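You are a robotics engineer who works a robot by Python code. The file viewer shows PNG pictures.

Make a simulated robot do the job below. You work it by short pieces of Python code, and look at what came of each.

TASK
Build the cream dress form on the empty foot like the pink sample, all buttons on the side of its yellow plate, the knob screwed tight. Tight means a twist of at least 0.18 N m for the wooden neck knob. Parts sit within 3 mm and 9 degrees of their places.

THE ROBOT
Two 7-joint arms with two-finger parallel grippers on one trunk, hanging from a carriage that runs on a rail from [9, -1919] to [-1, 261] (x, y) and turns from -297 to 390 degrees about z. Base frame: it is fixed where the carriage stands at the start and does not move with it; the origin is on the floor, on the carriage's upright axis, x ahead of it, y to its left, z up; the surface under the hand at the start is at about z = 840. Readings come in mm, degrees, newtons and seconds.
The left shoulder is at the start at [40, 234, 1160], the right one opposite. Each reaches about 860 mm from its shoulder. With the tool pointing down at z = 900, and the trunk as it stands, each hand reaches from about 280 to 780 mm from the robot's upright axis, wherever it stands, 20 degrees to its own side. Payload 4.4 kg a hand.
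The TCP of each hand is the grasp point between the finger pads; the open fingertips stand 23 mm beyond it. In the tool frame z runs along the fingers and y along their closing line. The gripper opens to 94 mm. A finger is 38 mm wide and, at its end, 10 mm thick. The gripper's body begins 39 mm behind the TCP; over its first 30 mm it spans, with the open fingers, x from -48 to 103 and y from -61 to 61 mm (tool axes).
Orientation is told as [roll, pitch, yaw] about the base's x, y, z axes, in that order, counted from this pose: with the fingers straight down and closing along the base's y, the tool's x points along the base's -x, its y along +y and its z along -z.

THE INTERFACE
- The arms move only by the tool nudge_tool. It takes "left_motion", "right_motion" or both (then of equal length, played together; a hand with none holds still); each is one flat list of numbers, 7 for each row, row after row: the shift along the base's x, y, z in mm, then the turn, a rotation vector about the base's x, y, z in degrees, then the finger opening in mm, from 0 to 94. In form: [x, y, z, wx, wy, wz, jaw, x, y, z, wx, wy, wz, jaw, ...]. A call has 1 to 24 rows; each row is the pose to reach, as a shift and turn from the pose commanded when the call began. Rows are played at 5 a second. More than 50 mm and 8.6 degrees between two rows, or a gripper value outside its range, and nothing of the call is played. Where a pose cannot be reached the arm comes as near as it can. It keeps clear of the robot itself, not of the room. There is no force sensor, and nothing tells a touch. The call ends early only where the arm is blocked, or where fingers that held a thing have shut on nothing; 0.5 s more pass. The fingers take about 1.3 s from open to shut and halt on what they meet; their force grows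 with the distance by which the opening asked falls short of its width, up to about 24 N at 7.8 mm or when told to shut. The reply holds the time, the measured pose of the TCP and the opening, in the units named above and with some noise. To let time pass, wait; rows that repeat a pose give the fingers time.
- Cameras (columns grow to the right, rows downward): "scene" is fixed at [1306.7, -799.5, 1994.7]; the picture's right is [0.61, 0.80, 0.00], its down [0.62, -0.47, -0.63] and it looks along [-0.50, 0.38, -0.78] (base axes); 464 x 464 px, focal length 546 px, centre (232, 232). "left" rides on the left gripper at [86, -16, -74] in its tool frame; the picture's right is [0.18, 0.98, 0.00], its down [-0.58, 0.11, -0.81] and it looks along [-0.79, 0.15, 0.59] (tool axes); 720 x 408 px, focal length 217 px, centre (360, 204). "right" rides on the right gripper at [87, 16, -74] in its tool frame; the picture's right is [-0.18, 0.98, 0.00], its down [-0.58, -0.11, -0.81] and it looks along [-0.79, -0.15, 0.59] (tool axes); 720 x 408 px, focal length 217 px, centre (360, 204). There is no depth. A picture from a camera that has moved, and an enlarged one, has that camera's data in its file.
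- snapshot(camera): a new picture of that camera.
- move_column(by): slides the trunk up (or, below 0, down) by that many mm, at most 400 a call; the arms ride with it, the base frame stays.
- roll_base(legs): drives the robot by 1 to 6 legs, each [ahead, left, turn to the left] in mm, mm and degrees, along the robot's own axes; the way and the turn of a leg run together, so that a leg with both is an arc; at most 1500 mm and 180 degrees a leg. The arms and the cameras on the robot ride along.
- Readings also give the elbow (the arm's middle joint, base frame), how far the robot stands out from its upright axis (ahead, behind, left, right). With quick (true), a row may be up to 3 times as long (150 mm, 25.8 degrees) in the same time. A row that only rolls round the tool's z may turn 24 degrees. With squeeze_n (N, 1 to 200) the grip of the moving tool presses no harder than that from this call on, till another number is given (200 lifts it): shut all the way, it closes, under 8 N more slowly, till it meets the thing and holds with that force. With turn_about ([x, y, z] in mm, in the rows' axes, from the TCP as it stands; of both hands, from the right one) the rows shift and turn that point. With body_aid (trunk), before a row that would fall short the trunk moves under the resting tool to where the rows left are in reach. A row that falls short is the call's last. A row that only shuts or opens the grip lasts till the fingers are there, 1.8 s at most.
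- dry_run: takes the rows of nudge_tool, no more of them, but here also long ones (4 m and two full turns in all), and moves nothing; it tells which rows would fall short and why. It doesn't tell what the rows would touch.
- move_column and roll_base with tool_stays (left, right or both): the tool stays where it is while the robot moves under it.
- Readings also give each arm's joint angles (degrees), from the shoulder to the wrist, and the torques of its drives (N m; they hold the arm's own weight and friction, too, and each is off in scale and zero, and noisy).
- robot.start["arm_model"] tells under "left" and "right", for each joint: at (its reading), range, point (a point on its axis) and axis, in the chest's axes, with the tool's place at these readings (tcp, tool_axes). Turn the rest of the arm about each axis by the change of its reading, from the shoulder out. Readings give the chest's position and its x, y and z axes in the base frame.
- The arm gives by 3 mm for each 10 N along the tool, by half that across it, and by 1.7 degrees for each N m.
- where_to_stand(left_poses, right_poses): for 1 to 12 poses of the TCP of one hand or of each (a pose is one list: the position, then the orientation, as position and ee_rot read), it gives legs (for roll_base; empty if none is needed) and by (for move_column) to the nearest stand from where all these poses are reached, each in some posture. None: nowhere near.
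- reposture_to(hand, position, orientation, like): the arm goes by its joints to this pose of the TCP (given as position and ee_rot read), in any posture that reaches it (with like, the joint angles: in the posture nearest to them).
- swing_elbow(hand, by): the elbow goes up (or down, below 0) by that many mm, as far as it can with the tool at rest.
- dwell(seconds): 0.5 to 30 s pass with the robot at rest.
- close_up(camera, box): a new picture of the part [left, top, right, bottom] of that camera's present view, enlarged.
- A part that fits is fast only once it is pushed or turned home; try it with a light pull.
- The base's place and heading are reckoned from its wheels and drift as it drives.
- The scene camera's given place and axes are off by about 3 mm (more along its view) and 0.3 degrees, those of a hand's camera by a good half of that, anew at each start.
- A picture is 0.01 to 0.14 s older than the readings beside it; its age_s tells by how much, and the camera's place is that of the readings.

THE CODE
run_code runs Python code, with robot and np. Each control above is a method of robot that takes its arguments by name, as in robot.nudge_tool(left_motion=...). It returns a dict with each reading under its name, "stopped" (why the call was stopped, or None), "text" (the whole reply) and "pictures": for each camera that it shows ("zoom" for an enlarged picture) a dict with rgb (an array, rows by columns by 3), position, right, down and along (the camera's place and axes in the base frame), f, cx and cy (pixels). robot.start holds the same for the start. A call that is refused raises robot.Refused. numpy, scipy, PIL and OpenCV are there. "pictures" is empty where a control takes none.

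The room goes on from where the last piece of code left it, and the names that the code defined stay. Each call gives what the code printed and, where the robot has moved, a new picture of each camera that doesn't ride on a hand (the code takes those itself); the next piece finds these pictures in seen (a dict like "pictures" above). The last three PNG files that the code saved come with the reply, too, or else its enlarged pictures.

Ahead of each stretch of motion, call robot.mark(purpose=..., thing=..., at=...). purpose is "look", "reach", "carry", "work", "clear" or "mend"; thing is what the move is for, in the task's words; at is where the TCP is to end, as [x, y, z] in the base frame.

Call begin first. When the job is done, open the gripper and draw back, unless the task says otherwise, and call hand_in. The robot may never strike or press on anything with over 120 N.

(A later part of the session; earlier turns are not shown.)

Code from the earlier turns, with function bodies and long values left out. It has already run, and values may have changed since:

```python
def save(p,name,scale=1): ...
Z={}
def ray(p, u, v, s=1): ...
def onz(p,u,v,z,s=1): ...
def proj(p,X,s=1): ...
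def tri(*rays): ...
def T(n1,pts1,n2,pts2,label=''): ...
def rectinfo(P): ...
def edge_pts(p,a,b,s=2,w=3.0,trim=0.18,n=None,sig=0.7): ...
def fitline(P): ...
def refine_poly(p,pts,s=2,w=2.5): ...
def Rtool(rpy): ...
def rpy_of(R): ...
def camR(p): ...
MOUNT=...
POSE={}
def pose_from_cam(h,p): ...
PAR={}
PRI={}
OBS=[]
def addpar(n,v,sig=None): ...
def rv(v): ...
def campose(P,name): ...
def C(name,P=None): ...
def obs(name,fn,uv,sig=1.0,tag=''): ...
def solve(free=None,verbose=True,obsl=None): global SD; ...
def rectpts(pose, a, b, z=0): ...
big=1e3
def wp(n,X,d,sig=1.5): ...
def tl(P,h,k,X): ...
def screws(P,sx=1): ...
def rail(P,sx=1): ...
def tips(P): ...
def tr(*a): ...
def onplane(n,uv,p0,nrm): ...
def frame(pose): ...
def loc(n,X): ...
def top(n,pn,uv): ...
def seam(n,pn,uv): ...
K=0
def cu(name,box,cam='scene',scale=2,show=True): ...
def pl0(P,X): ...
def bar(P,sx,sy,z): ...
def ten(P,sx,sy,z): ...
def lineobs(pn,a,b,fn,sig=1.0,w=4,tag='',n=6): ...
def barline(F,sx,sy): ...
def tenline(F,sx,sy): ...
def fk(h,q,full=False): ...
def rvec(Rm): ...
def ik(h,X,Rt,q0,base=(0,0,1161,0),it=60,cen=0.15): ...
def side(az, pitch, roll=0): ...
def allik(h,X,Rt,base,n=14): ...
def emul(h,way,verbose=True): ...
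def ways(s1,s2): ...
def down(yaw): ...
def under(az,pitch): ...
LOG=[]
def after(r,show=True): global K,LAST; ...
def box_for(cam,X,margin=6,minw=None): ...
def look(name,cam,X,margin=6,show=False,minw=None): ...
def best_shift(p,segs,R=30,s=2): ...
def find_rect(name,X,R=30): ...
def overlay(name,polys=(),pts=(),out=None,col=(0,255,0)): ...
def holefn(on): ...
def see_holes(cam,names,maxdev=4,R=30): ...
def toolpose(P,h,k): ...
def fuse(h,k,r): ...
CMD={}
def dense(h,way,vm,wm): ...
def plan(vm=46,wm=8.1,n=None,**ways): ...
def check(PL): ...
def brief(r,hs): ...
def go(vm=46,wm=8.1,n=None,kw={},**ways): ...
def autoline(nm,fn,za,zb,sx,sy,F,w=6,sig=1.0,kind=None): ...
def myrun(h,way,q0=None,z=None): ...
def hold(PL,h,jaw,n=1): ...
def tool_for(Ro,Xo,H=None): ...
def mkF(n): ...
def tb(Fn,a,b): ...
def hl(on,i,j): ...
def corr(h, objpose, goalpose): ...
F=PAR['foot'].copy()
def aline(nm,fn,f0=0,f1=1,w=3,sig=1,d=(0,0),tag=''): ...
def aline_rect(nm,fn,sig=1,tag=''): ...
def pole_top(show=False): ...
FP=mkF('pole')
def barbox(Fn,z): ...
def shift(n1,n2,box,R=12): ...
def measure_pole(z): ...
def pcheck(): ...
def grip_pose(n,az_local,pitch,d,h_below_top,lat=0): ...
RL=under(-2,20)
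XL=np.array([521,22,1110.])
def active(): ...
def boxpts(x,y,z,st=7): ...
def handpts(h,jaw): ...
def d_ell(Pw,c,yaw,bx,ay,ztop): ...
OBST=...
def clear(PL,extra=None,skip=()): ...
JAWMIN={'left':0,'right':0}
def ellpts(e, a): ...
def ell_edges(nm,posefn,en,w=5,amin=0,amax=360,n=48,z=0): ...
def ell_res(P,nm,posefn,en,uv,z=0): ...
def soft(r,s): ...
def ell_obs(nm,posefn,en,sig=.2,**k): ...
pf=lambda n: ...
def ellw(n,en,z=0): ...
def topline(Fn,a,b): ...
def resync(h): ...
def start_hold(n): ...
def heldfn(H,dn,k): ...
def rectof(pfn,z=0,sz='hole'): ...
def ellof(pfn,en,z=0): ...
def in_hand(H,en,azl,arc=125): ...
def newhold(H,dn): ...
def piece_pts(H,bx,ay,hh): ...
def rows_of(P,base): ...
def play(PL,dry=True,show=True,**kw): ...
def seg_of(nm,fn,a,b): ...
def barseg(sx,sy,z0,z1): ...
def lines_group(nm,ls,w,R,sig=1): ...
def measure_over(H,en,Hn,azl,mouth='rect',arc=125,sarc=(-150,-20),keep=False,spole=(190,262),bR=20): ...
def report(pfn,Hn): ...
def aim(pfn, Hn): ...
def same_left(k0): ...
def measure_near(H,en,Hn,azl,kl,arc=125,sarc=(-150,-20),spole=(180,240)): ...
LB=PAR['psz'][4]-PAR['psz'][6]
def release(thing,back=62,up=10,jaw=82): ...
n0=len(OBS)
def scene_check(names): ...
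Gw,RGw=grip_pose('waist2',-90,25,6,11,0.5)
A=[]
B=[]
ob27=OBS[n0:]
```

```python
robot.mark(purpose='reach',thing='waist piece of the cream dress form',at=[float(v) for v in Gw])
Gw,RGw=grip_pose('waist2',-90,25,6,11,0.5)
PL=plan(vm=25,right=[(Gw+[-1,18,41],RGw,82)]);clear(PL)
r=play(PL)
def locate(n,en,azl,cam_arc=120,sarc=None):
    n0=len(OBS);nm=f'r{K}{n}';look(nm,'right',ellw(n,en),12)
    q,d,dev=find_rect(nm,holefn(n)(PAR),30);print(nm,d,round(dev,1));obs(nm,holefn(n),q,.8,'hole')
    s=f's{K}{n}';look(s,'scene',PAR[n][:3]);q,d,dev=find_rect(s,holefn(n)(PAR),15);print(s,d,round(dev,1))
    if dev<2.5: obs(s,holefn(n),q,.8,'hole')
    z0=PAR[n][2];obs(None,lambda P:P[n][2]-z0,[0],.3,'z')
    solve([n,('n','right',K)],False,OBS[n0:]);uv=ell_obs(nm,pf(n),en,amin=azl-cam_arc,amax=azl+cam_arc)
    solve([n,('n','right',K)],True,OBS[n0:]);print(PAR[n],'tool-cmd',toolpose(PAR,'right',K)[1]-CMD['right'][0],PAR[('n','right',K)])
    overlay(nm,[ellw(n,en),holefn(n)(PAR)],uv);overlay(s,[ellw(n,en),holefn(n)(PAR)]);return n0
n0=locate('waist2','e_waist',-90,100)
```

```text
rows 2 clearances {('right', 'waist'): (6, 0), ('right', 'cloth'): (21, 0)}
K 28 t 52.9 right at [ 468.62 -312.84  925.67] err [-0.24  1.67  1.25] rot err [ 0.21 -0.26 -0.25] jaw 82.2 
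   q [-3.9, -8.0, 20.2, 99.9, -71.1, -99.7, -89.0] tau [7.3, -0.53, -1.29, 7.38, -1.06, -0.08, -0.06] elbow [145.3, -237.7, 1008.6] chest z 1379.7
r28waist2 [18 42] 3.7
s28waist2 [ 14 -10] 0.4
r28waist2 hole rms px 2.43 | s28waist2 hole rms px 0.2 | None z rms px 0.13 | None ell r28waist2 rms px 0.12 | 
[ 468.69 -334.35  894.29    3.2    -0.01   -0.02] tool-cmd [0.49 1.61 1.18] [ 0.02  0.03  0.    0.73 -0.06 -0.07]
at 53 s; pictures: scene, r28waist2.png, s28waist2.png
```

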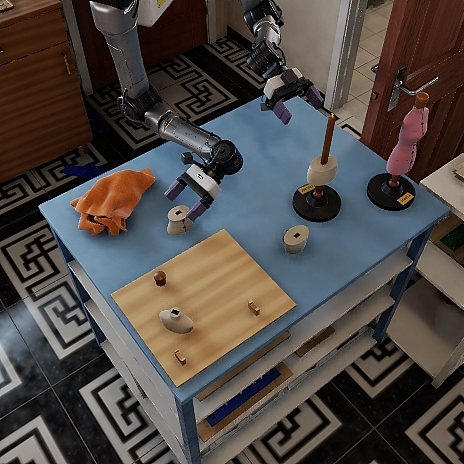

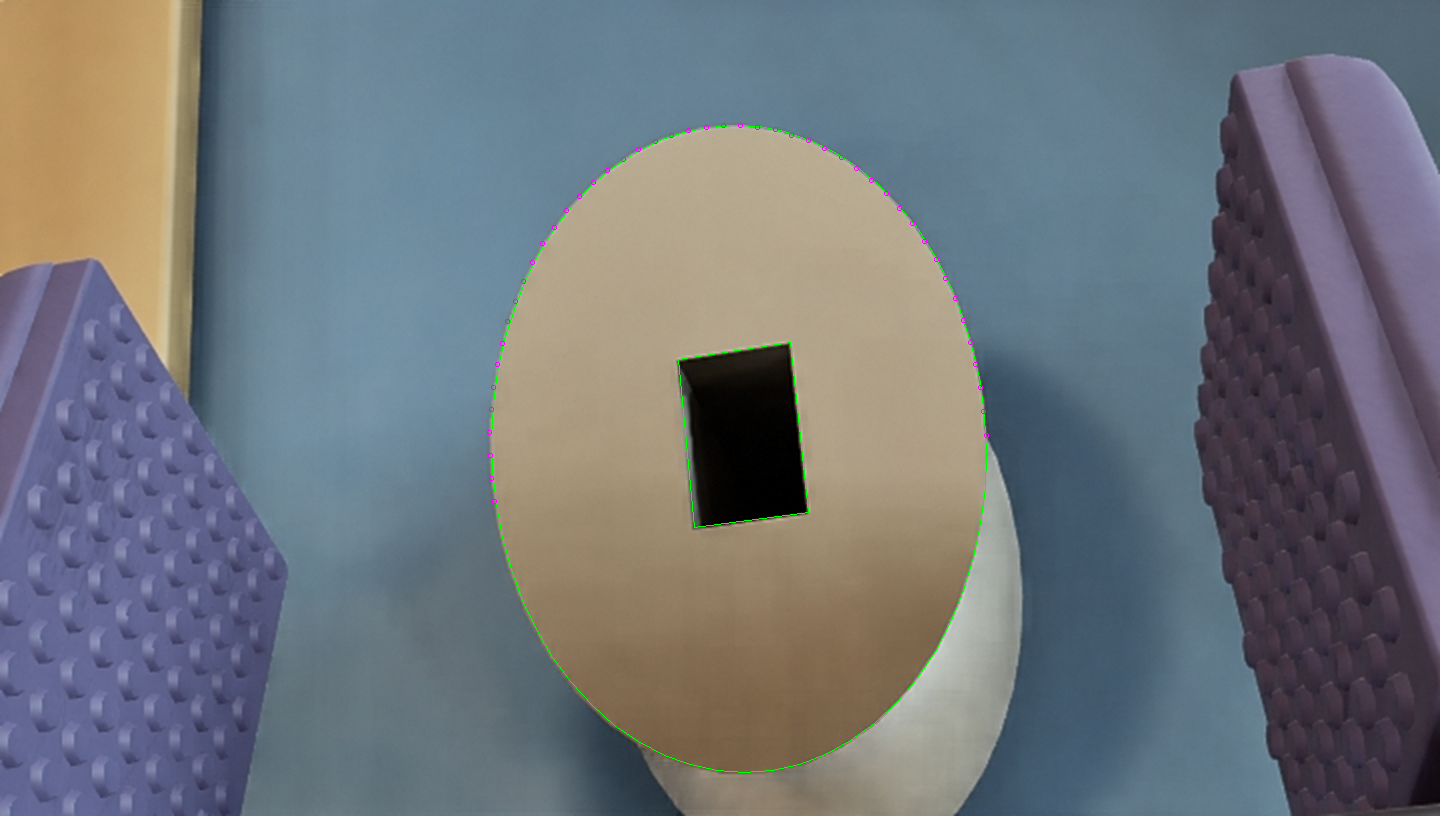

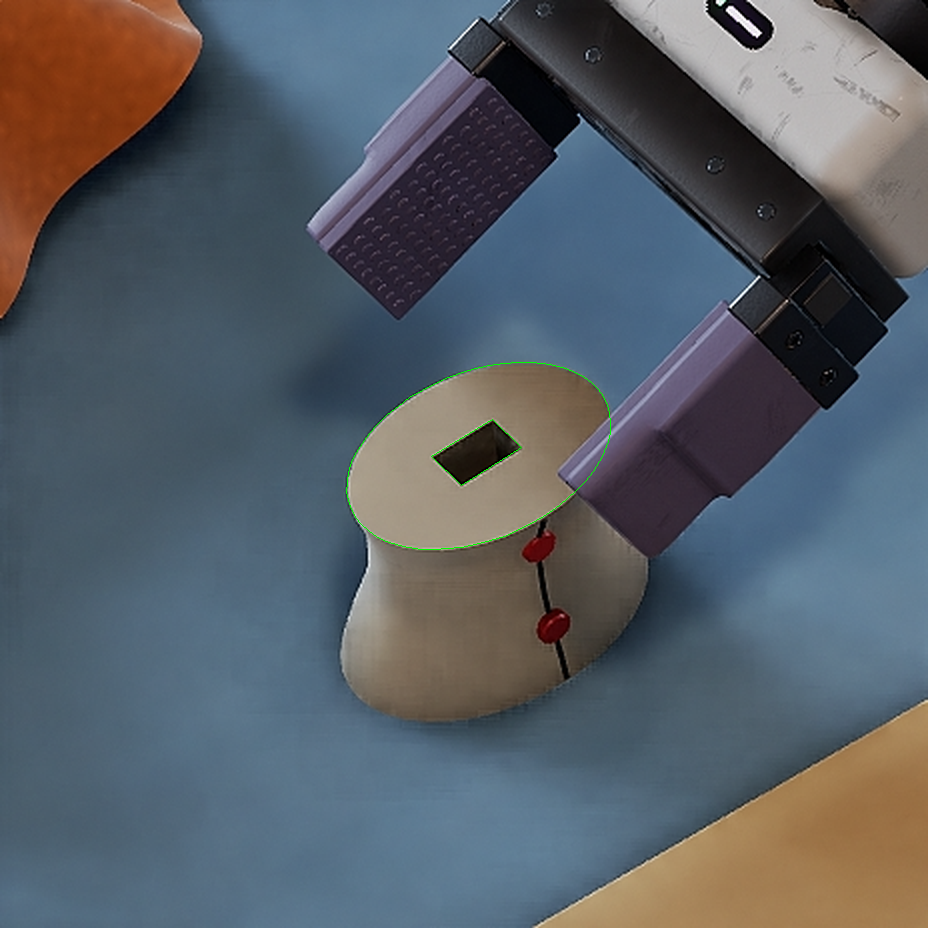

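```python
OBS[n0]=OBS[n0][:3]+(5,'hole')
obs('s28waist2',lambda P:tl(P,'right',28,screws(P)),[(766,212),(715.5,164),(593,55),(544,10)],1,'scr')
solve(['waist2',('n','right',K)],True,OBS[n0:]);print(PAR['waist2'],toolpose(PAR,'right',K)[1]-CMD['right'][0],PAR[('n','right',K)])
e=np.abs(proj(C('s28waist2'),OBS[-1][1](PAR),2)-OBS[-1][2]).mean();print(e);assert e<.8
ell_obs('r28waist2',pf('waist2'),'e_waist',amin=50,amax=170,n=24,w=3)
solve(active(),False);print(PAR['e_waist'],PAR['waist2'],PAR['pole'])
resync('right');OBST['waist']=(PAR['waist2'],3,25,33,895)
Gw,RGw=grip_pose('waist2',-90,25,6,11,0.5)
PL=plan(vm=22,right=[(Gw+[0,5,14],RGw,78),(Gw,RGw,72)]);m=clear(PL);assert m>=5
hold(PL,'right',72);hold(PL,'right',0);r=play(PL)
HW=start_hold('waist2');dn,pfn,n0=in_hand(HW,'e_waist',-90);HW=newhold(HW,dn);del OBS[n0:];PAR.pop(dn)
look(f's{K}','scene',Gw);overlay(f's{K}',[ellw('waist2','e_waist')])
```

```text
r28waist2 hole rms px 3.18 | s28waist2 hole rms px 0.33 | None z rms px 0.06 | None ell r28waist2 rms px 0.03 | s28waist2 scr rms px 0.73 | 
[ 468.7  -334.44  894.36    3.35   -0.      0.  ] [0.41 1.18 0.71] [ 0.05 -0.02  0.03  0.65 -0.49 -0.54]
0.6249341060907909
[23.52 23.49 31.99  0.99] [ 468.54 -334.48  894.37    3.17    0.01    0.  ] [636.51  18.11 854.36  -5.37   0.08  -0.04]
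rows 4 clearances {('right', 'waist'): (10, 3), ('right', 'cloth'): (16, 3), ('right', 'table'): (16, 3)}
K 29 t 55.5 right at [ 468.61 -328.31  882.81] err [-0.1   0.15 -0.56] rot err [-0.22 -0.1  -0.03] jaw 45.9 
   q [-4.3, -6.6, 21.7, 92.4, -69.0, -95.7, -82.9] tau [6.49, 0.56, -0.58, 6.63, -1.01, -0.13, 0.06] elbow [147.5, -248.1, 1006.0] chest z 1379.7
r29held [6 4] 1.4
r29held hole rms px 0.29 | None ell r29held rms px 0.07 | 
delta [-0.07 -0.28  0.49 -0.44  0.34 -0.06] [0.26 0.36 0.19 0.04 0.08 0.19]
at 56 s; pictures: scene, r29held.png, s29.png
```

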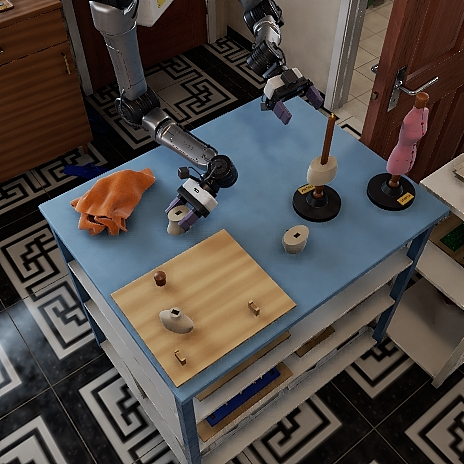

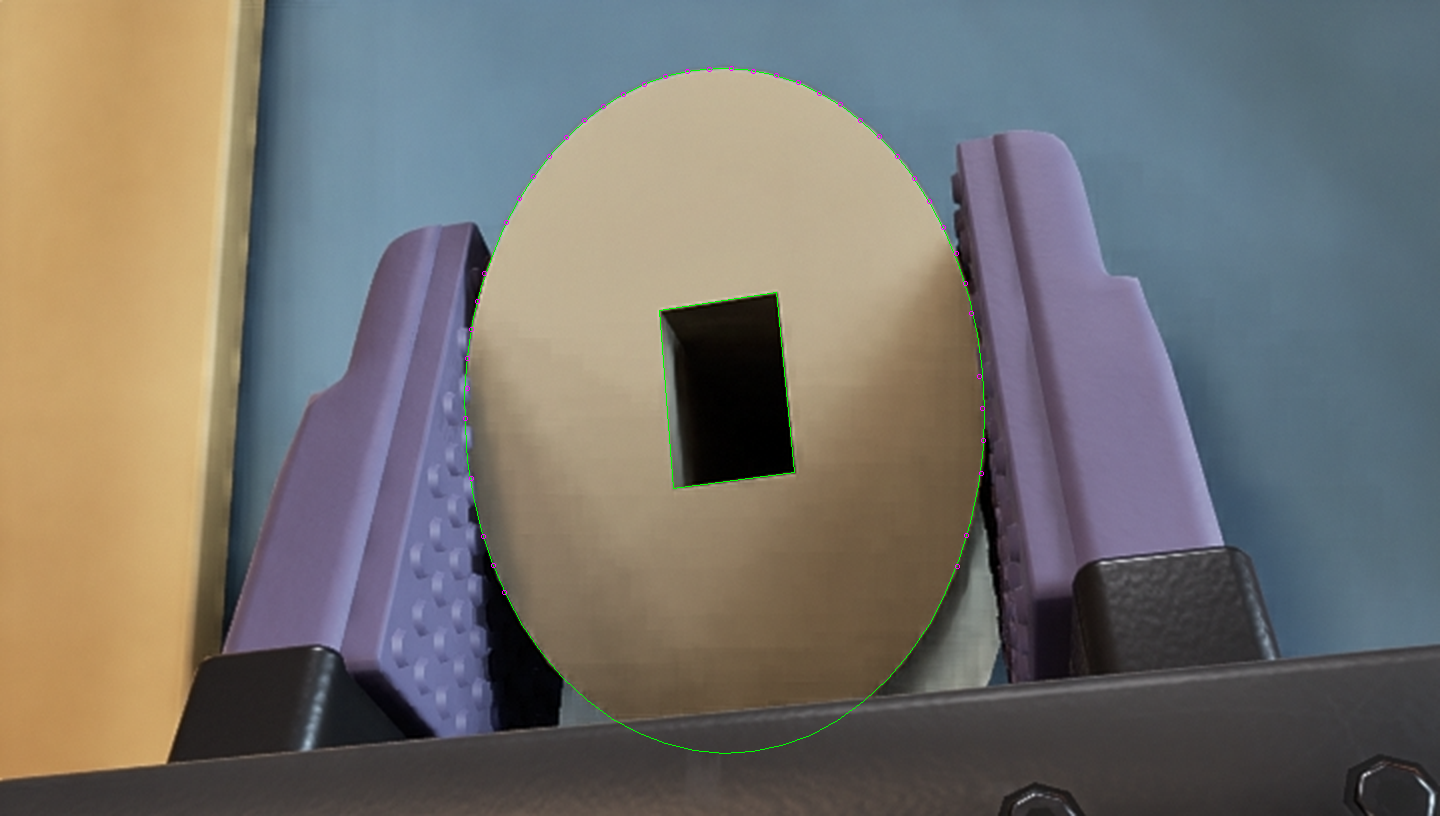

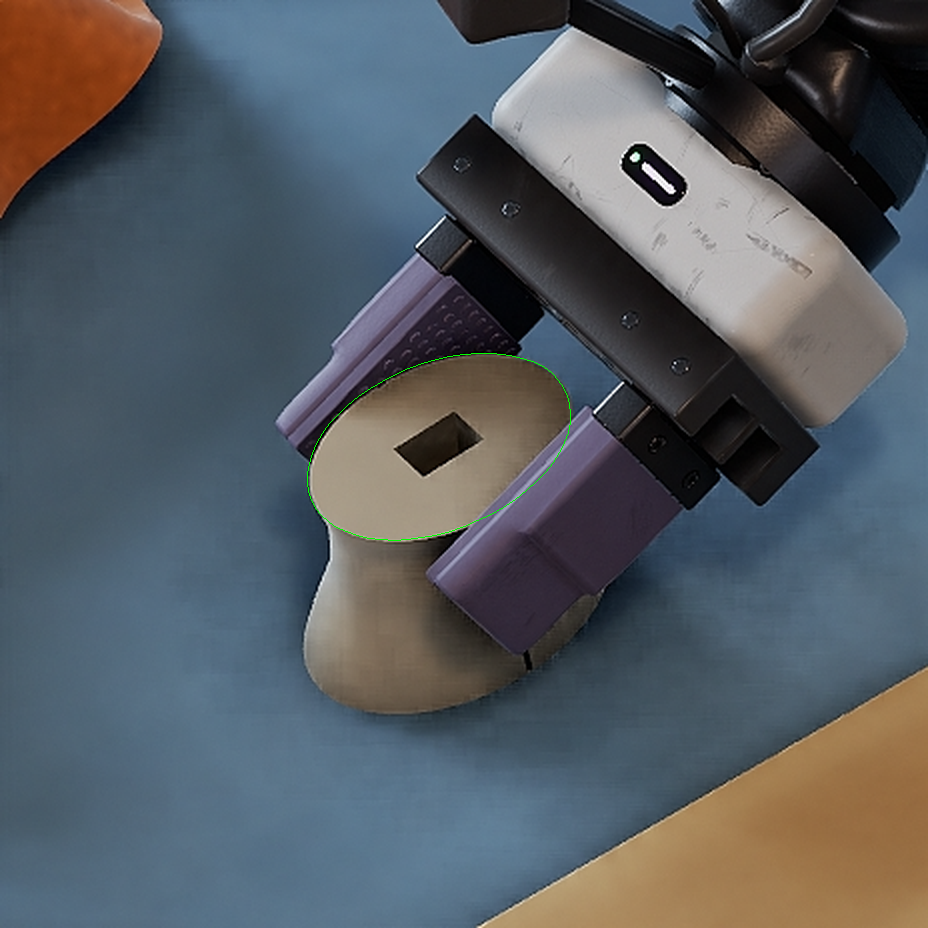

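```python
addpar('H_waist',[55],1.5);PT=FP(PAR,[0,0,PAR['psz'][4]]);Rg=rv([0,0,-5.6+180])
Xt,RT=tool_for(Rg,PT+[0,0,55],HW);JAWMIN['right']=46;X0,R0h=CMD['right'][:2]
PL=plan(vm=49,wm=8.5,right=[(X0+[8,0,42],side(-83,25),0),([580,-300,1040],side(-55,25)),([680,-200,1150],side(-10,25)),([705,-90,1220],side(28,25)),(Xt+[25,-25,36],side(66,25)),(Xt+[0,0,21],RT)])
m=clear(PL,piece_pts(HW,28,39,55),skip=['waist']);print(check(PL));q=myrun('right',PL['right'])
P2={'right':PL['right'][1::2]+[PL['right'][-1]]+[(Xt+[0,0,-z],RT,0) for z in (0,50,100,150)]};print(check(P2))
```

```text
rows 23 clearances {('right', 'pole'): (11, 21), ('right', 'cloth'): (30, 0), ('right', 'table'): (11, 0)}
right hand would fall short: row 21 (row 21: joint 7 at its end (1 is at the shoulder); short by 3.0 mm and 1.0 degrees; another posture of the arm reaches the last pose; with body_aid the robot looks for a place from which the rows are in reach)
   [ 518. -321.  983.] [  -4.   -3.   18.  109.  -66.  -91. -105.] m 20 e 0 elb [ 155. -264. 1004.] wr [ 468. -182. 1052.]
   [ 604. -286. 1065.] [   2.    6.   14.  115.  -52.  -84. -124.] m 29 e 0 elb [ 221. -289. 1009.] wr [ 503. -180. 1134.]
   [ 662. -231. 1124.] [   7.   17.    7.  117.  -31.  -81. -136.] m 27 e 0 elb [ 288. -329. 1030.] wr [ 526. -176. 1193.]
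   [ 692. -165. 1178.] [  14.   32.   -2.  117.   -6.  -77. -139.] m 27 e 0 elb [ 360. -382. 1079.] wr [ 545. -171. 1246.]
   [ 705.  -93. 1219.] [  26.   46.  -17.  114.   18.  -64. -142.] m 30 e 0 elb [ 425. -418. 1153.] wr [ 574. -159. 1288.]
   [ 683.  -40. 1229.] [  38.   57.  -35.  110.   42.  -45. -152.] m 20 e 0 elb [ 458. -444. 1223.] wr [ 590. -154. 1298.]
   [ 647.    1. 1226.] [  67.   64.  -74.  105.   82.  -23. -172.] m 0 e 36 elb [ 490. -445. 1311.] wr [ 610. -141. 1294.]
   [ 639.    9. 1220.] [  59.   61.  -64.  104.   93.  -28. -172.] m 0 e 82 elb [ 487. -437. 1285.] wr [ 616. -137. 1288.]
   [ 635.   12. 1216.] [  50.   58.  -51.  103.   93.  -35. -172.] m 0 e 98 elb [ 480. -428. 1252.] wr [ 619. -134. 1284.]
right hand would fall short: row 11 (row 11: joint 7 at its end (1 is at the shoulder); short by 19.0 mm and 9.0 degrees; another posture of the arm reaches the last pose; with body_aid the robot looks for a place from which the rows are in reach)
at 56 s; pictures: scene
```

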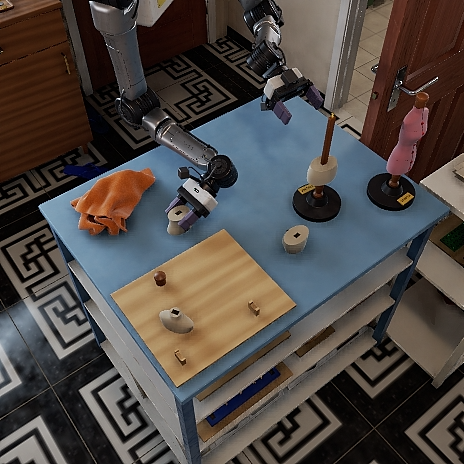

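```python
PL=plan(vm=49,wm=8.5,right=[(X0+[10,0,40],side(-82,25),0),([590,-290,985],side(-45,25)),([680,-160,1010],side(15,25)),([655,-95,1035],side(62,25)),([634,-70,1130],side(80,25)),(Xt+[-4,-58,22],RT),(Xt+[-2,-25,30],RT),(Xt+[0,0,21],RT)])
m=clear(PL,piece_pts(HW,28,39,55),skip=['waist']);print(check(PL));q=myrun('right',PL['right'])
P2={'right':PL['right'][1::2]+[PL['right'][-1]]+[(Xt+[0,0,-z],RT,0) for z in (0,50,100,150)]};print(check(P2))
print(np.array([p[0] for p in PL['right']][-9:]))
```

```text
rows 25 clearances {('right', 'pole'): (11, 22), ('right', 'hip'): (27, 18), ('right', 'cloth'): (31, 0), ('right', 'table'): (11, 0)}
every row is in reach
   [ 516. -321.  956.] [  -6.   -3.   17.  106.  -65.  -88. -101.] m 20 e 0 elb [ 148. -273. 1004.] wr [ 462. -184. 1025.]
   [ 594. -287.  986.] [  -5.    7.   11.  107.  -52.  -76. -113.] m 30 e 0 elb [ 190. -315. 1007.] wr [ 487. -187. 1055.]
   [ 645. -235.  998.] [  -3.   18.    3.  106.  -35.  -64. -120.] m 38 e 0 elb [ 235. -368. 1023.] wr [ 505. -189. 1067.]
   [ 678. -175. 1007.] [   1.   33.   -9.  103.  -17.  -51. -124.] m 41 e 0 elb [ 298. -421. 1062.] wr [ 532. -193. 1075.]
   [ 675. -134. 1016.] [   7.   49.  -25.  102.   -0.  -32. -126.] m 42 e 0 elb [ 360. -474. 1131.] wr [ 551. -212. 1085.]
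   [ 659. -101. 1030.] [  27.   63.  -55.   98.   15.   -9. -130.] m 42 e 0 elb [ 425. -488. 1218.] wr [ 579. -225. 1099.]
   [ 634.  -69. 1135.] [  90.   69. -120.  103.   13.   10. -115.] m 27 e 0 elb [ 483. -469. 1365.] wr [ 609. -213. 1204.]
   [ 634.   -3. 1224.] [ 109.   60. -130.  104.    2.    9.  -93.] m 17 e 0 elb [ 503. -424. 1427.] wr [ 618. -149. 1292.]
   [ 635.   12. 1216.] [ 105.   58. -127.  103.    1.    8.  -92.] m 20 e 0 elb [ 509. -411. 1419.] wr [ 619. -134. 1284.]
every row is in reach
[[ 664.94 -112.25 1024.06]
 [ 658.59 -101.29 1030.38]
 [ 651.03  -89.84 1044.89]
 [ 640.    -79.25 1088.89]
 [ 633.68  -68.63 1135.5 ]
 [ 631.71  -59.79 1182.93]
 [ 631.32  -36.28 1221.49]
 [ 633.62   -3.1  1223.67]
 [ 634.89   11.99 1216.27]]
at 56 s; pictures: scene
```

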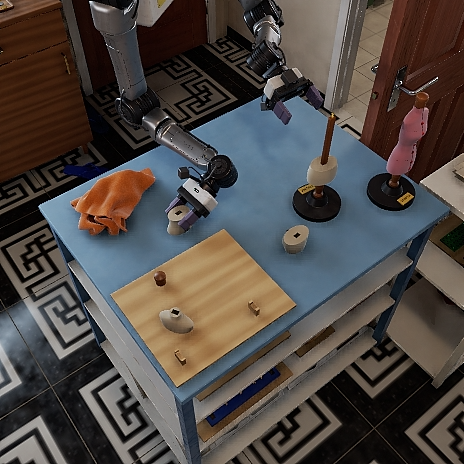

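```python
robot.mark(purpose='carry',thing='waist piece of the cream dress form',at=[float(v) for v in Xt-[0,0,151]])
PL=plan(vm=49,wm=8.5,right=[(X0+[10,0,40],side(-82,25),0),([590,-290,985],side(-45,25)),([680,-165,1015],side(15,25)),([655,-105,1050],side(60,25)),([636,-82,1150],side(78,25)),(Xt+[-5,-58,32],RT)])
m=clear(PL,piece_pts(HW,28,39,55),skip=['waist']);assert m>=10 and len(PL['right'])<=24
r=play(PL)
dn,pfn,n0=in_hand(HW,'e_waist',-90);assert np.abs(PAR[dn]).max()<2;HW=newhold(HW,dn);del OBS[n0:];PAR.pop(dn)
Xt,RT=tool_for(Rg,PT+[0,0,55],HW)
r=go(vm=28,right=[(Xt+[-2,-25,28],RT,0),(Xt+[0,0,20],RT)])
same_left(22)
dn,pfn,n0=measure_over(HW,'e_waist','H_waist',-90)
```

```text
rows 24 clearances {('right', 'pole'): (17, 23), ('right', 'hip'): (42, 18), ('right', 'cloth'): (31, 0), ('right', 'table'): (11, 0)}
K 30 t 61.5 right at [ 629.25  -47.04 1226.55] err [-0.64 -1.03 -0.73] rot err [ 0.13 -0.01  0.23] jaw 45.9 
   q [118.9, 63.3, -142.5, 107.2, 18.5, 13.2, -109.8] tau [17.41, -6.25, 13.23, -0.29, 0.31, 0.3, -0.06] elbow [485.8, -449.8, 1446.5] chest z 1379.9
r30held [ 0 -2] 0.7
r30held hole rms px 0.35 | None ell r30held rms px 0.1 | 
delta [ 0.16  0.09  0.15 -0.07 -0.1   0.12] [0.26 0.36 0.19 0.04 0.08 0.2 ]
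K 31 t 62.8 right at [ 633.32   11.13 1214.79] err [-1.45 -0.8  -0.35] rot err [-0.01 -0.11 -0.03] jaw 45.9 
   q [108.4, 56.8, -131.7, 103.0, 21.1, 8.6, -110.7] tau [20.29, -4.22, 12.83, -0.33, 0.18, 0.41, 0.07] elbow [507.5, -405.1, 1428.8] chest z 1380.0
r31held [0 0] 1.2
r31held hole rms px 0.5 | None ell r31held rms px 0.08 | 
delta [-0.12 -0.22 -0.14  0.01  0.02 -0.01] [0.27 0.36 0.19 0.04 0.08 0.2 ]
l31top lines shift [0 0]
mouth [-2 -2] 1.0
top hole [2 2] 8.8
s31top lines shift [0 0]
r31held hole rms px 0.5 | None ell r31held rms px 0.08 | l31top line rms px 0.14 | l31top line rms px 0.11 | l31top line rms px 0.37 | l31top mouth rms px 0.39 | s31top hole rms px 4.71 | None ell s31top rms px 0.04 | s31top line rms px 0.17 | s31top line rms px 0.44 | 
H [54.81] mouth - pole top (pole axes) [-0.63 -0.96 20.02] rot [-0.08  0.02 -0.4 ]
at 63 s; pictures: scene, r31held.png, l31top.png, s31top.png
```

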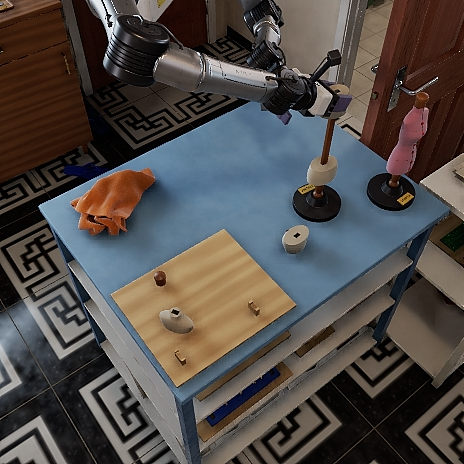

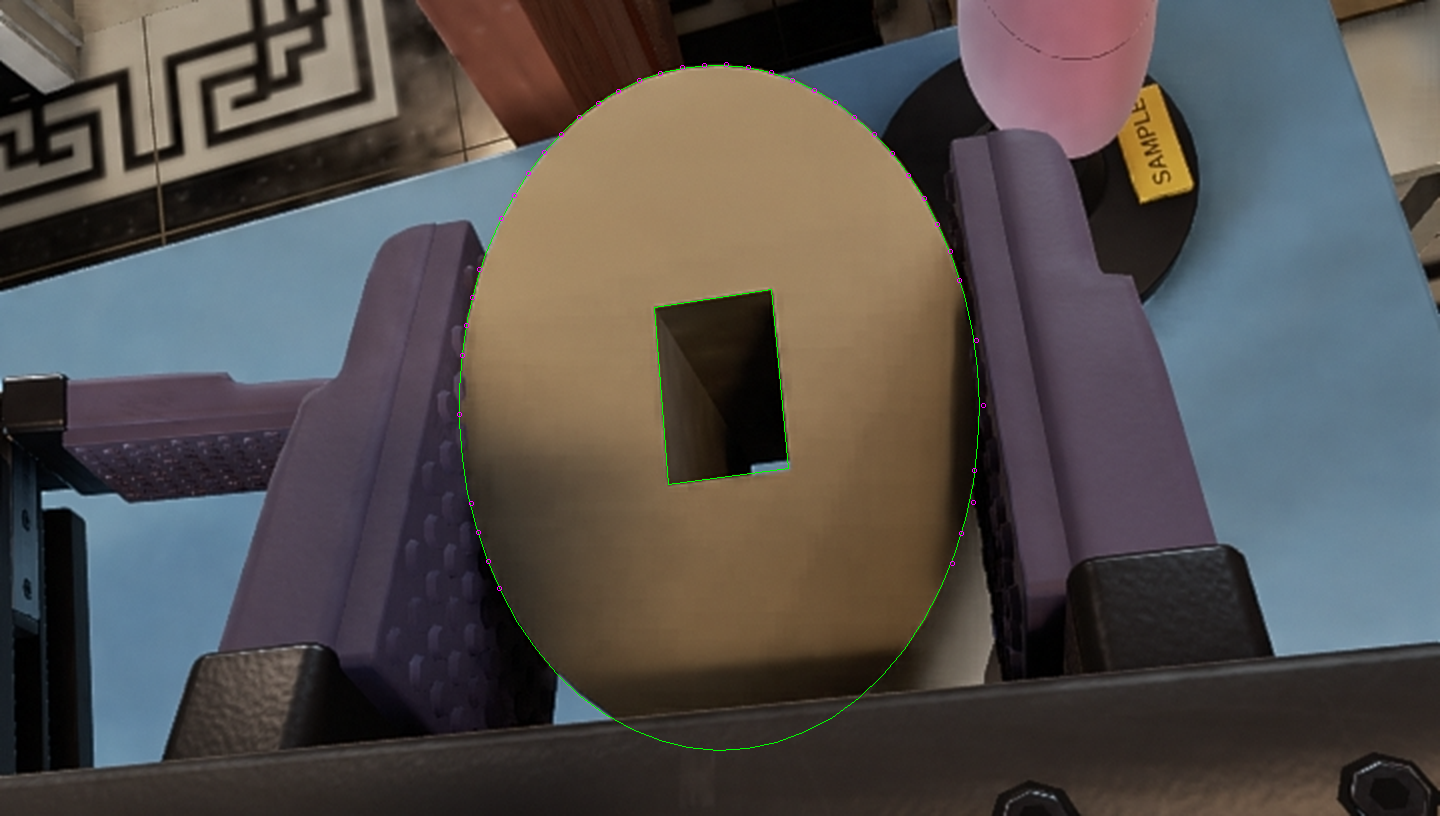

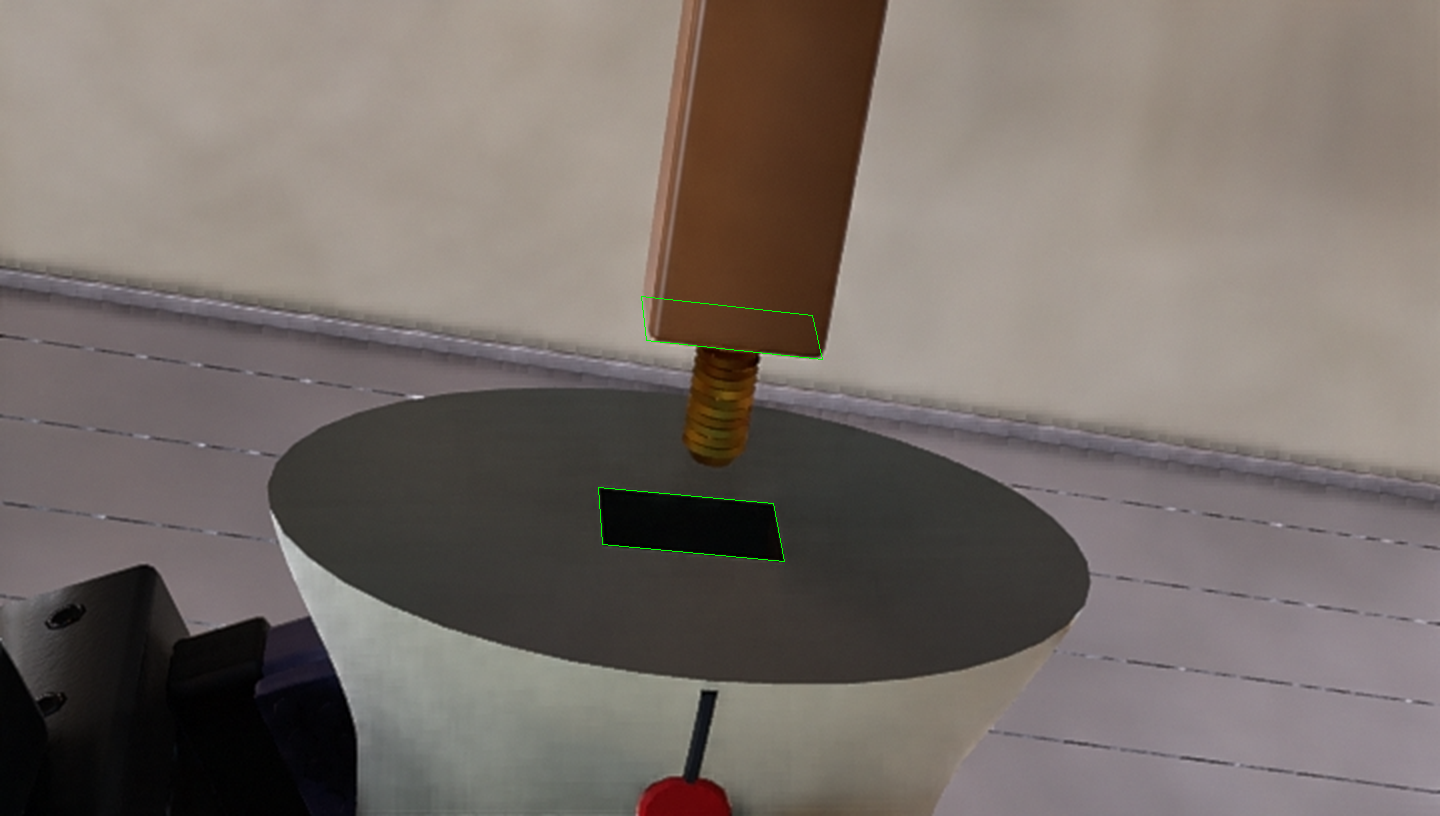

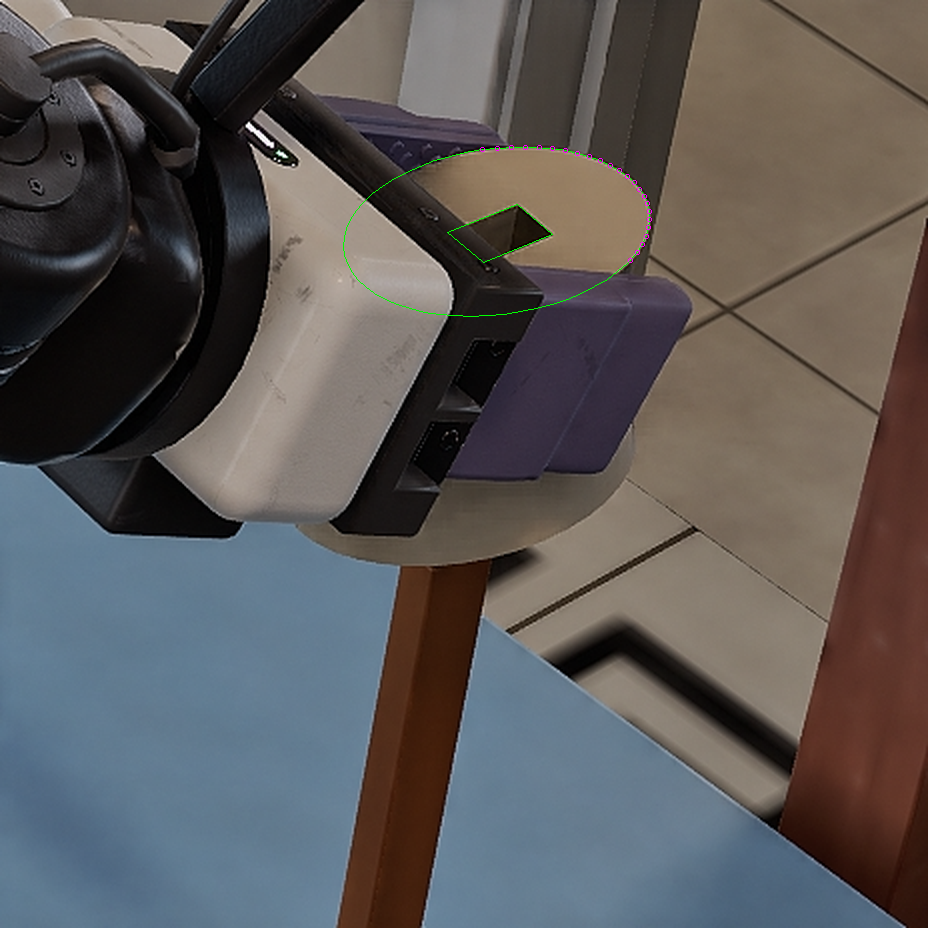

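```python
def measure2(H,en,Hn,azl,kl,near,arc=125,sarc=(-150,-20),spole=(180,240),fr=.55):
    if kl!=K: same_left(kl)
    PAR[('n','right',K)]=np.zeros(6);PRI[('n','right',K)][1][:3]=.1
    dn,pfn,n0=in_hand(H,en,azl,arc);l,s=f'l{K}top',f's{K}top'
    look(l,'left',[PT+[0,0,8]]);look(s,'scene',[PT+[0,0,20]])
    ze=284 if near else 296
    lines_group(l,[(barseg(1,-1,268,ze),0,1),(barseg(-1,1,268,ze),0,1),(topline(FP,(-1,-1),(-1,1)),0.03,.3),(topline(FP,(-1,-1),(-1,1)),.68,.97)],2.5,3 if near else 8,1.2)
    solve([('n','left',K)],False,OBS[-4:])
    tp=rectof(pfn);lines_group(s,[(lambda P:tp(P)[[0,3]],.05,.95),(lambda P:tp(P)[[3,2]],.03,fr+.05),(lambda P:tp(P)[[0,1]],.03,fr)],2,5)
    fr_=[dn,('n','left',K),('n','right',K)];solve(fr_,False,OBS[n0:])
    bot=rectof(pfn,lambda P:-P[Hn][0])
    if near: lines_group(l,[(lambda P:bot(P)[[2,3]],0.02,.28),(lambda P:bot(P)[[2,3]],0.7,.98),(lambda P:bot(P)[[2,1]],0.03,.95),(lambda P:bot(P)[[3,0]],0.03,.35)],2,6)
    else:
        q,d,dev=find_rect(l,bot(PAR),20);print('mouth',d,round(dev,1));obs(l,bot,q,1,'mouth')
    solve(fr_+[Hn],False,OBS[n0:])
    uv=ell_obs(s,pfn,en,sig=.3,w=2.5,amin=sarc[0],amax=sarc[1],n=24)
    if spole: lines_group(s,[(barseg(-1,-1,*spole),0,1),(barseg(1,1,*spole),0,1)],3,0)
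    solve(fr_+[Hn],True,OBS[n0:])
    overlay(l,[bot(PAR),barbox(FP,PAR['psz'][4])]);overlay(s,[tp(PAR),ellof(pfn,en)],uv)
    report(pfn,Hn);print('n left',PAR[('n','left',K)],'tool-cmd',toolpose(PAR,'right',K)[1]-CMD['right'][0]);return dn,pfn,n0
del OBS[n0:]
dn,pfn,n0=measure2(HW,'e_waist','H_waist',-90,22,False);KL=K
HW=newhold(HW,dn);Xt,RT=aim(pfn,'H_waist');del OBS[n0:];PAR.pop(dn)
PRI['H_waist']=(PAR['H_waist'].copy(),np.array([.15]))
r=play({'right':[(Xt+[0,0,z],RT,0) for z in [13,5,1.6]]})
dn,pfn,n0=measure2(HW,'e_waist','H_waist',-90,KL,True);print(aim(pfn,'H_waist')[0]-Xt)
```

```text
r31held [0 0] 1.4
r31held hole rms px 0.57 | None ell r31held rms px 0.07 | 
delta [-0.18 -0.24 -0.19  0.02 -0.   -0.07] [0.27 0.35 0.19 0.04 0.08 0.2 ]
l31top lines shift [0 0]
s31top lines shift [2 2]
mouth [-6  0] 0.9
s31top lines shift [0 0]
r31held hole rms px 0.56 | None ell r31held rms px 0.07 | l31top line rms px 0.15 | l31top line rms px 0.11 | l31top line rms px 0.23 | l31top line rms px 0.3 | s31top line rms px 0.13 | s31top line rms px 0.18 | s31top line rms px 0.16 | l31top mouth rms px 0.34 | None ell s31top rms px 0.03 | s31top line rms px 0.4 | s31top line rms px 0.42 | 
H [54.75] mouth - pole top (pole axes) [-0.64 -0.96 20.08] rot [-0.07  0.04 -0.44]
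n left [ 0.   -0.    0.   -0.1   0.04 -0.  ] tool-cmd [-0.7  -0.91 -0.21]
K 32 t 63.7 right at [ 634.46   11.36 1195.81] err [-1.07 -1.5  -0.85] rot err [-0.08 -0.11 -0.29] jaw 45.9 
   q [103.8, 57.1, -128.4, 101.9, 20.4, 8.4, -112.3] tau [20.19, -2.6, 13.89, 0.32, 0.19, 0.43, 0.01] elbow [511.6, -404.3, 1414.9] chest z 1380.0
r32held [0 0] 0.7
r32held hole rms px 0.38 | None ell r32held rms px 0.11 | 
delta [-0.    0.17  0.22 -0.   -0.03 -0.04] [0.26 0.36 0.19 0.04 0.08 0.19]
l32top lines shift [-2  0]
s32top lines shift [ 4 -4]
l32top lines shift [-4 -2]
s32top lines shift [0 0]
r32held hole rms px 0.4 | None ell r32held rms px 0.11 | l32top line rms px 0.27 | l32top line rms px 0.09 | l32top line rms px 0.63 | l32top line rms px 0.24 | s32top line rms px 0.18 | s32top line rms px 0.05 | s32top line rms px 0.46 | l32top line rms px 0.39 | l32top line rms px 0.18 | l32top line rms px 0.33 | l32top line rms px 0.23 | None ell s32top rms px 0.1 | s32top line rms px 0.4 | s32top line rms px 0.43 | 
H [54.97] mouth - pole top (pole axes) [ 0.28 -0.29  1.6 ] rot [-0.2  -0.25 -0.17]
n left [-0.01  0.    0.    0.02  0.12 -0.03] tool-cmd [-0.74 -1.1  -0.04]
[-0.05  0.21 -0.01]
at 64 s; pictures: scene, r32held.png, l32top.png, s32top.png
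```

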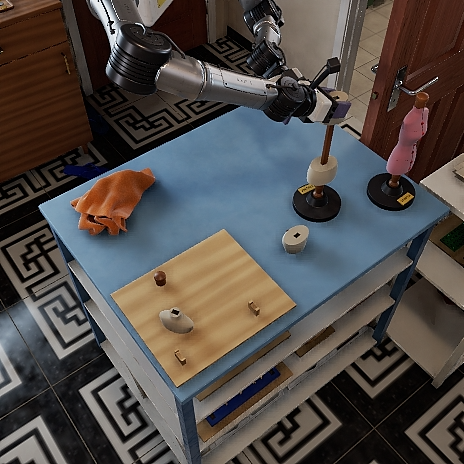

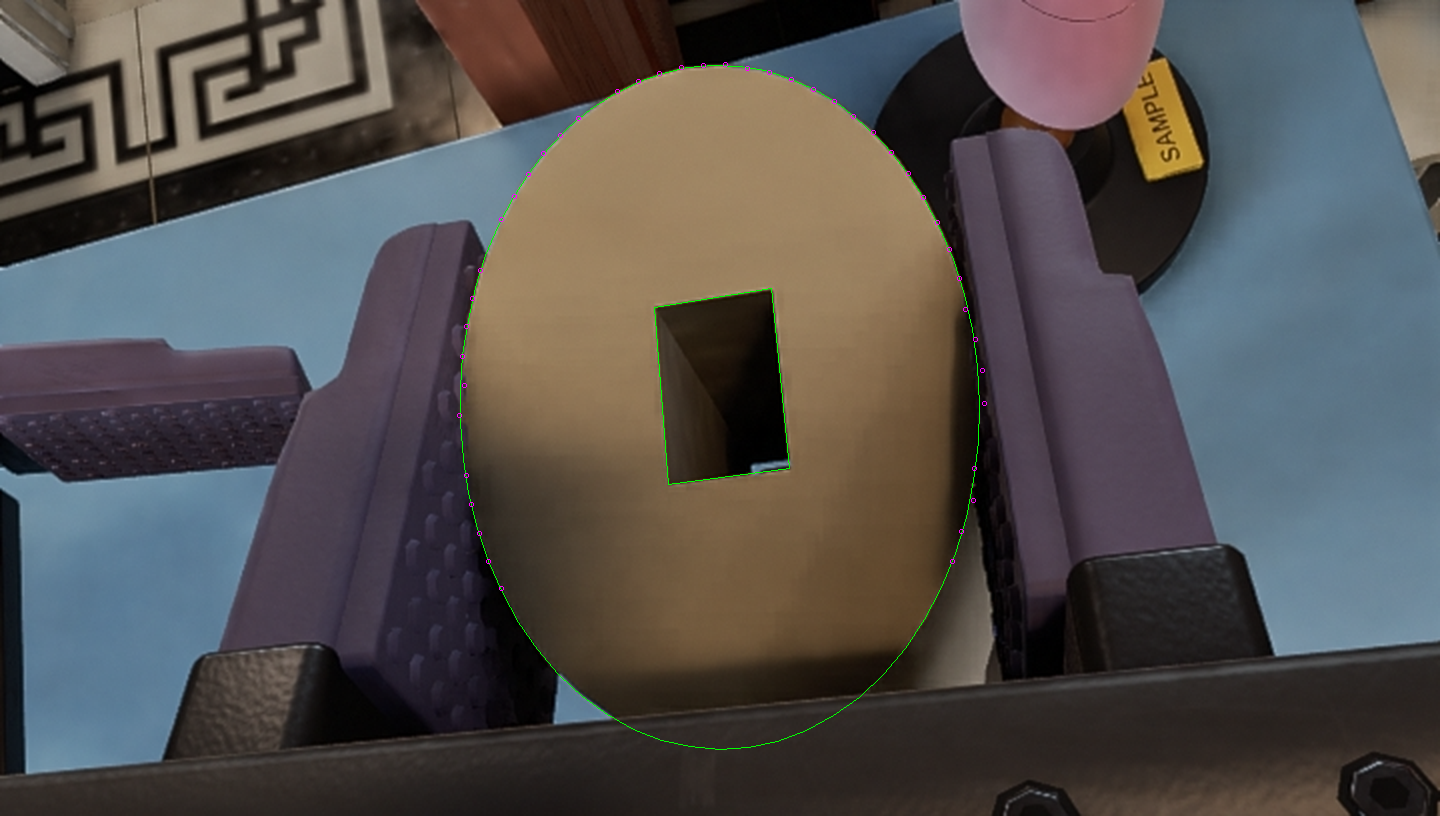

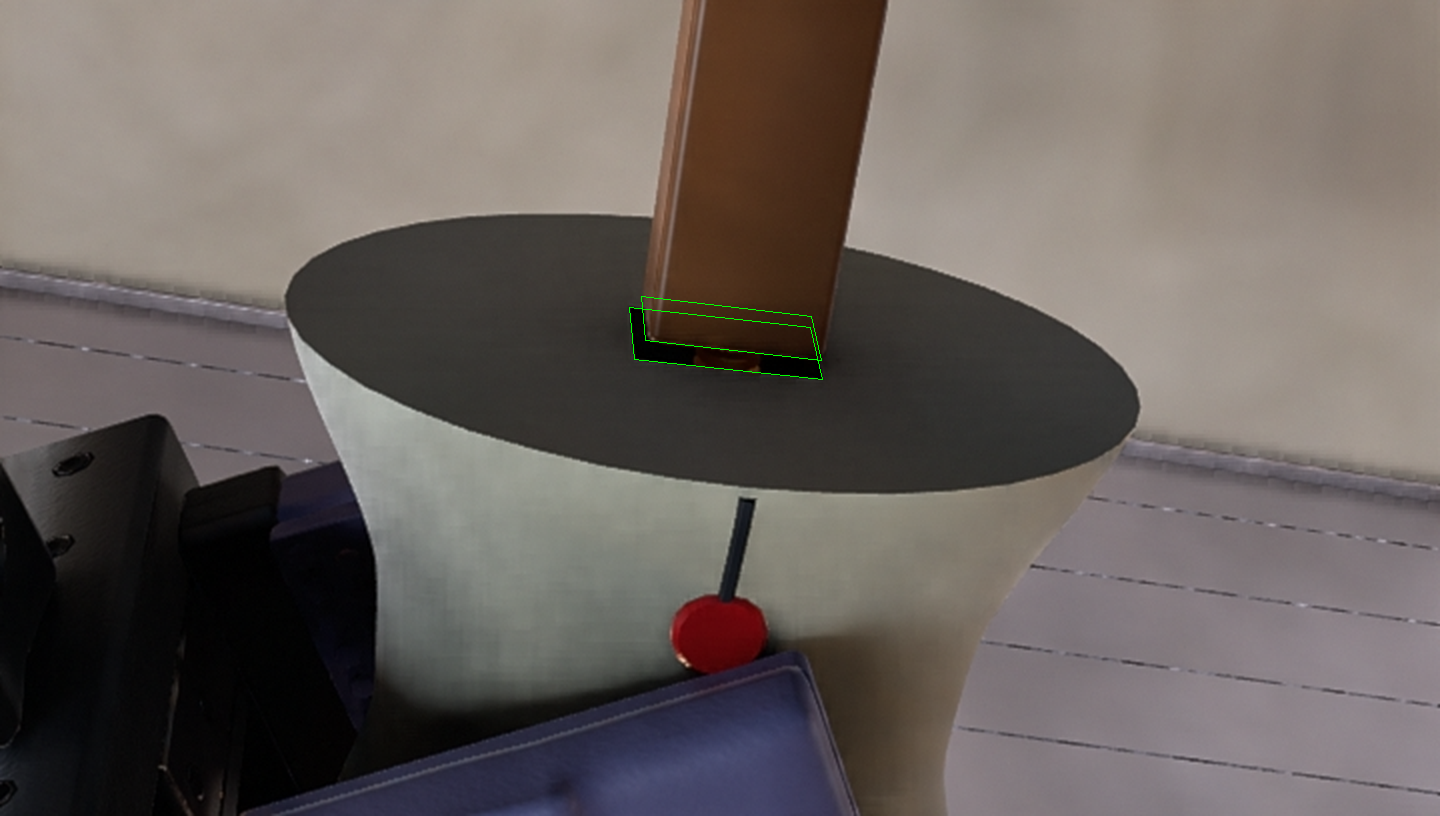

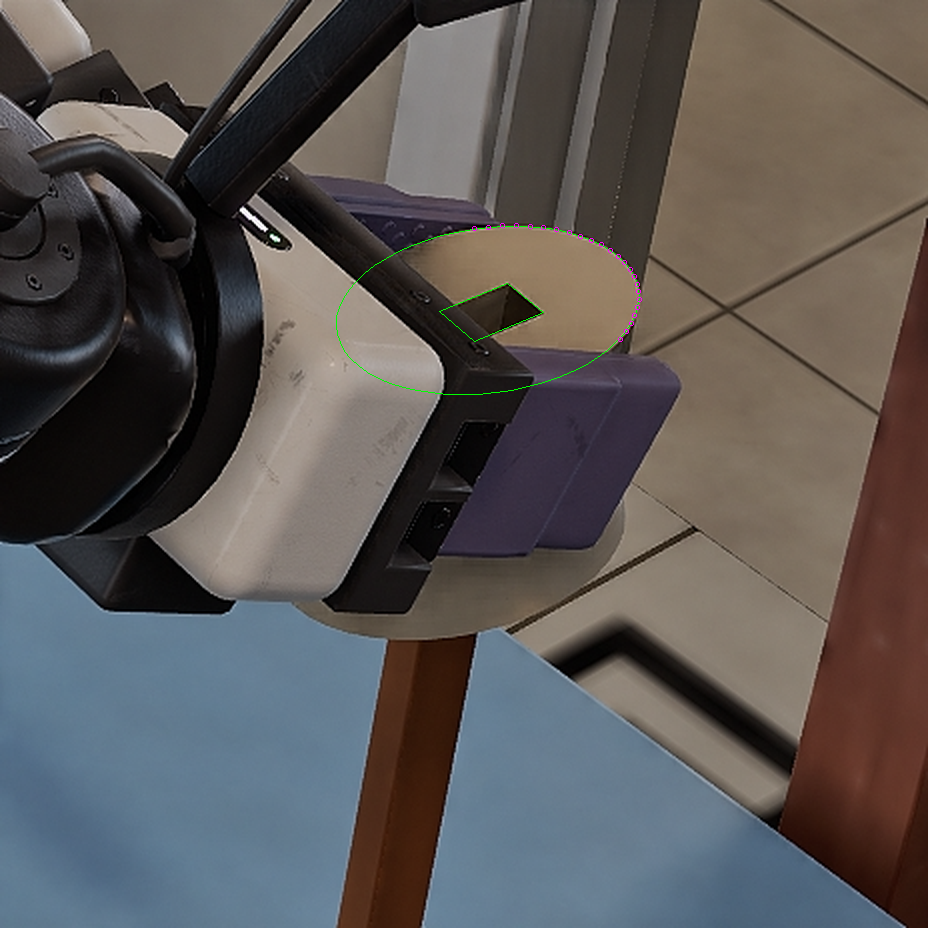

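```python
def enter(Xt,RT):
    t0=np.array(LAST['right_joint torques'])
    r=play({'right':[(Xt+[0,0,z],RT,0) for z in [1.0,-.5,-3]]})
    dt=np.array(r['right_joint torques'])-t0;print('torque change',dt)
    same_left(KL);look(f'l{K}top','left',[PT+[0,0,8]],show=True)
    return dt[0]+dt[2]>-3.5
def overview(z=None,en=None):
    look(f's{K}','scene',[PT+[0,0,40],F[:3]-[0,0,60]]);overlay(f's{K}',[barbox(FP,PAR['psz'][4]),rectpts(PAR['plate'],*PAR['plsz'])]+([FP(PAR,ellpts(PAR[en],np.linspace(0,6.3,50))*[-1,-1,1]+[0,0,z])] if en else []))
Xt,RT=aim(pfn,'H_waist');del OBS[n0:];PAR.pop(dn)
if enter(Xt,RT):
    D=LB-50.3
    PL=plan(vm=24,right=[(Xt+[0,0,-D+2],RT,0)]);PL['right'].append((Xt+[0,0,-D-1.2],RT,0));clear(PL,skip=['waist'])
    r=play(PL);overview()
```

```text
K 33 t 64.5 right at [ 635.07   12.91 1190.76] err [-0.41 -0.17 -1.29] rot err [ 0.02  0.04 -0.3 ] jaw 45.9 
   q [102.2, 57.1, -127.2, 101.2, 20.5, 8.7, -112.6] tau [20.21, -3.03, 13.84, -0.48, 0.18, 0.53, -0.01] elbow [514.7, -405.9, 1410.4] chest z 1380.0
torque change [ 0.02 -0.43 -0.05 -0.8  -0.01  0.1  -0.02]
rows 9 clearances {('right', 'pole'): (10, 8), ('right', 'hip'): (15, 8), 'hands': (36, 6)}
K 34 t 66.6 right at [ 635.43   11.25 1042.17] err [-0.05 -1.83 -0.95] rot err [ 0.07 -0.05 -0.2 ] jaw 45.9 
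   q [70.1, 53.4, -105.8, 87.6, 21.4, 12.2, -128.8] tau [20.64, 2.04, 11.58, 1.11, 0.07, 0.77, 0.09] elbow [509.9, -386.8, 1287.4] chest z 1380.5
at 67 s; pictures: scene, l33top.png, s34.png
```

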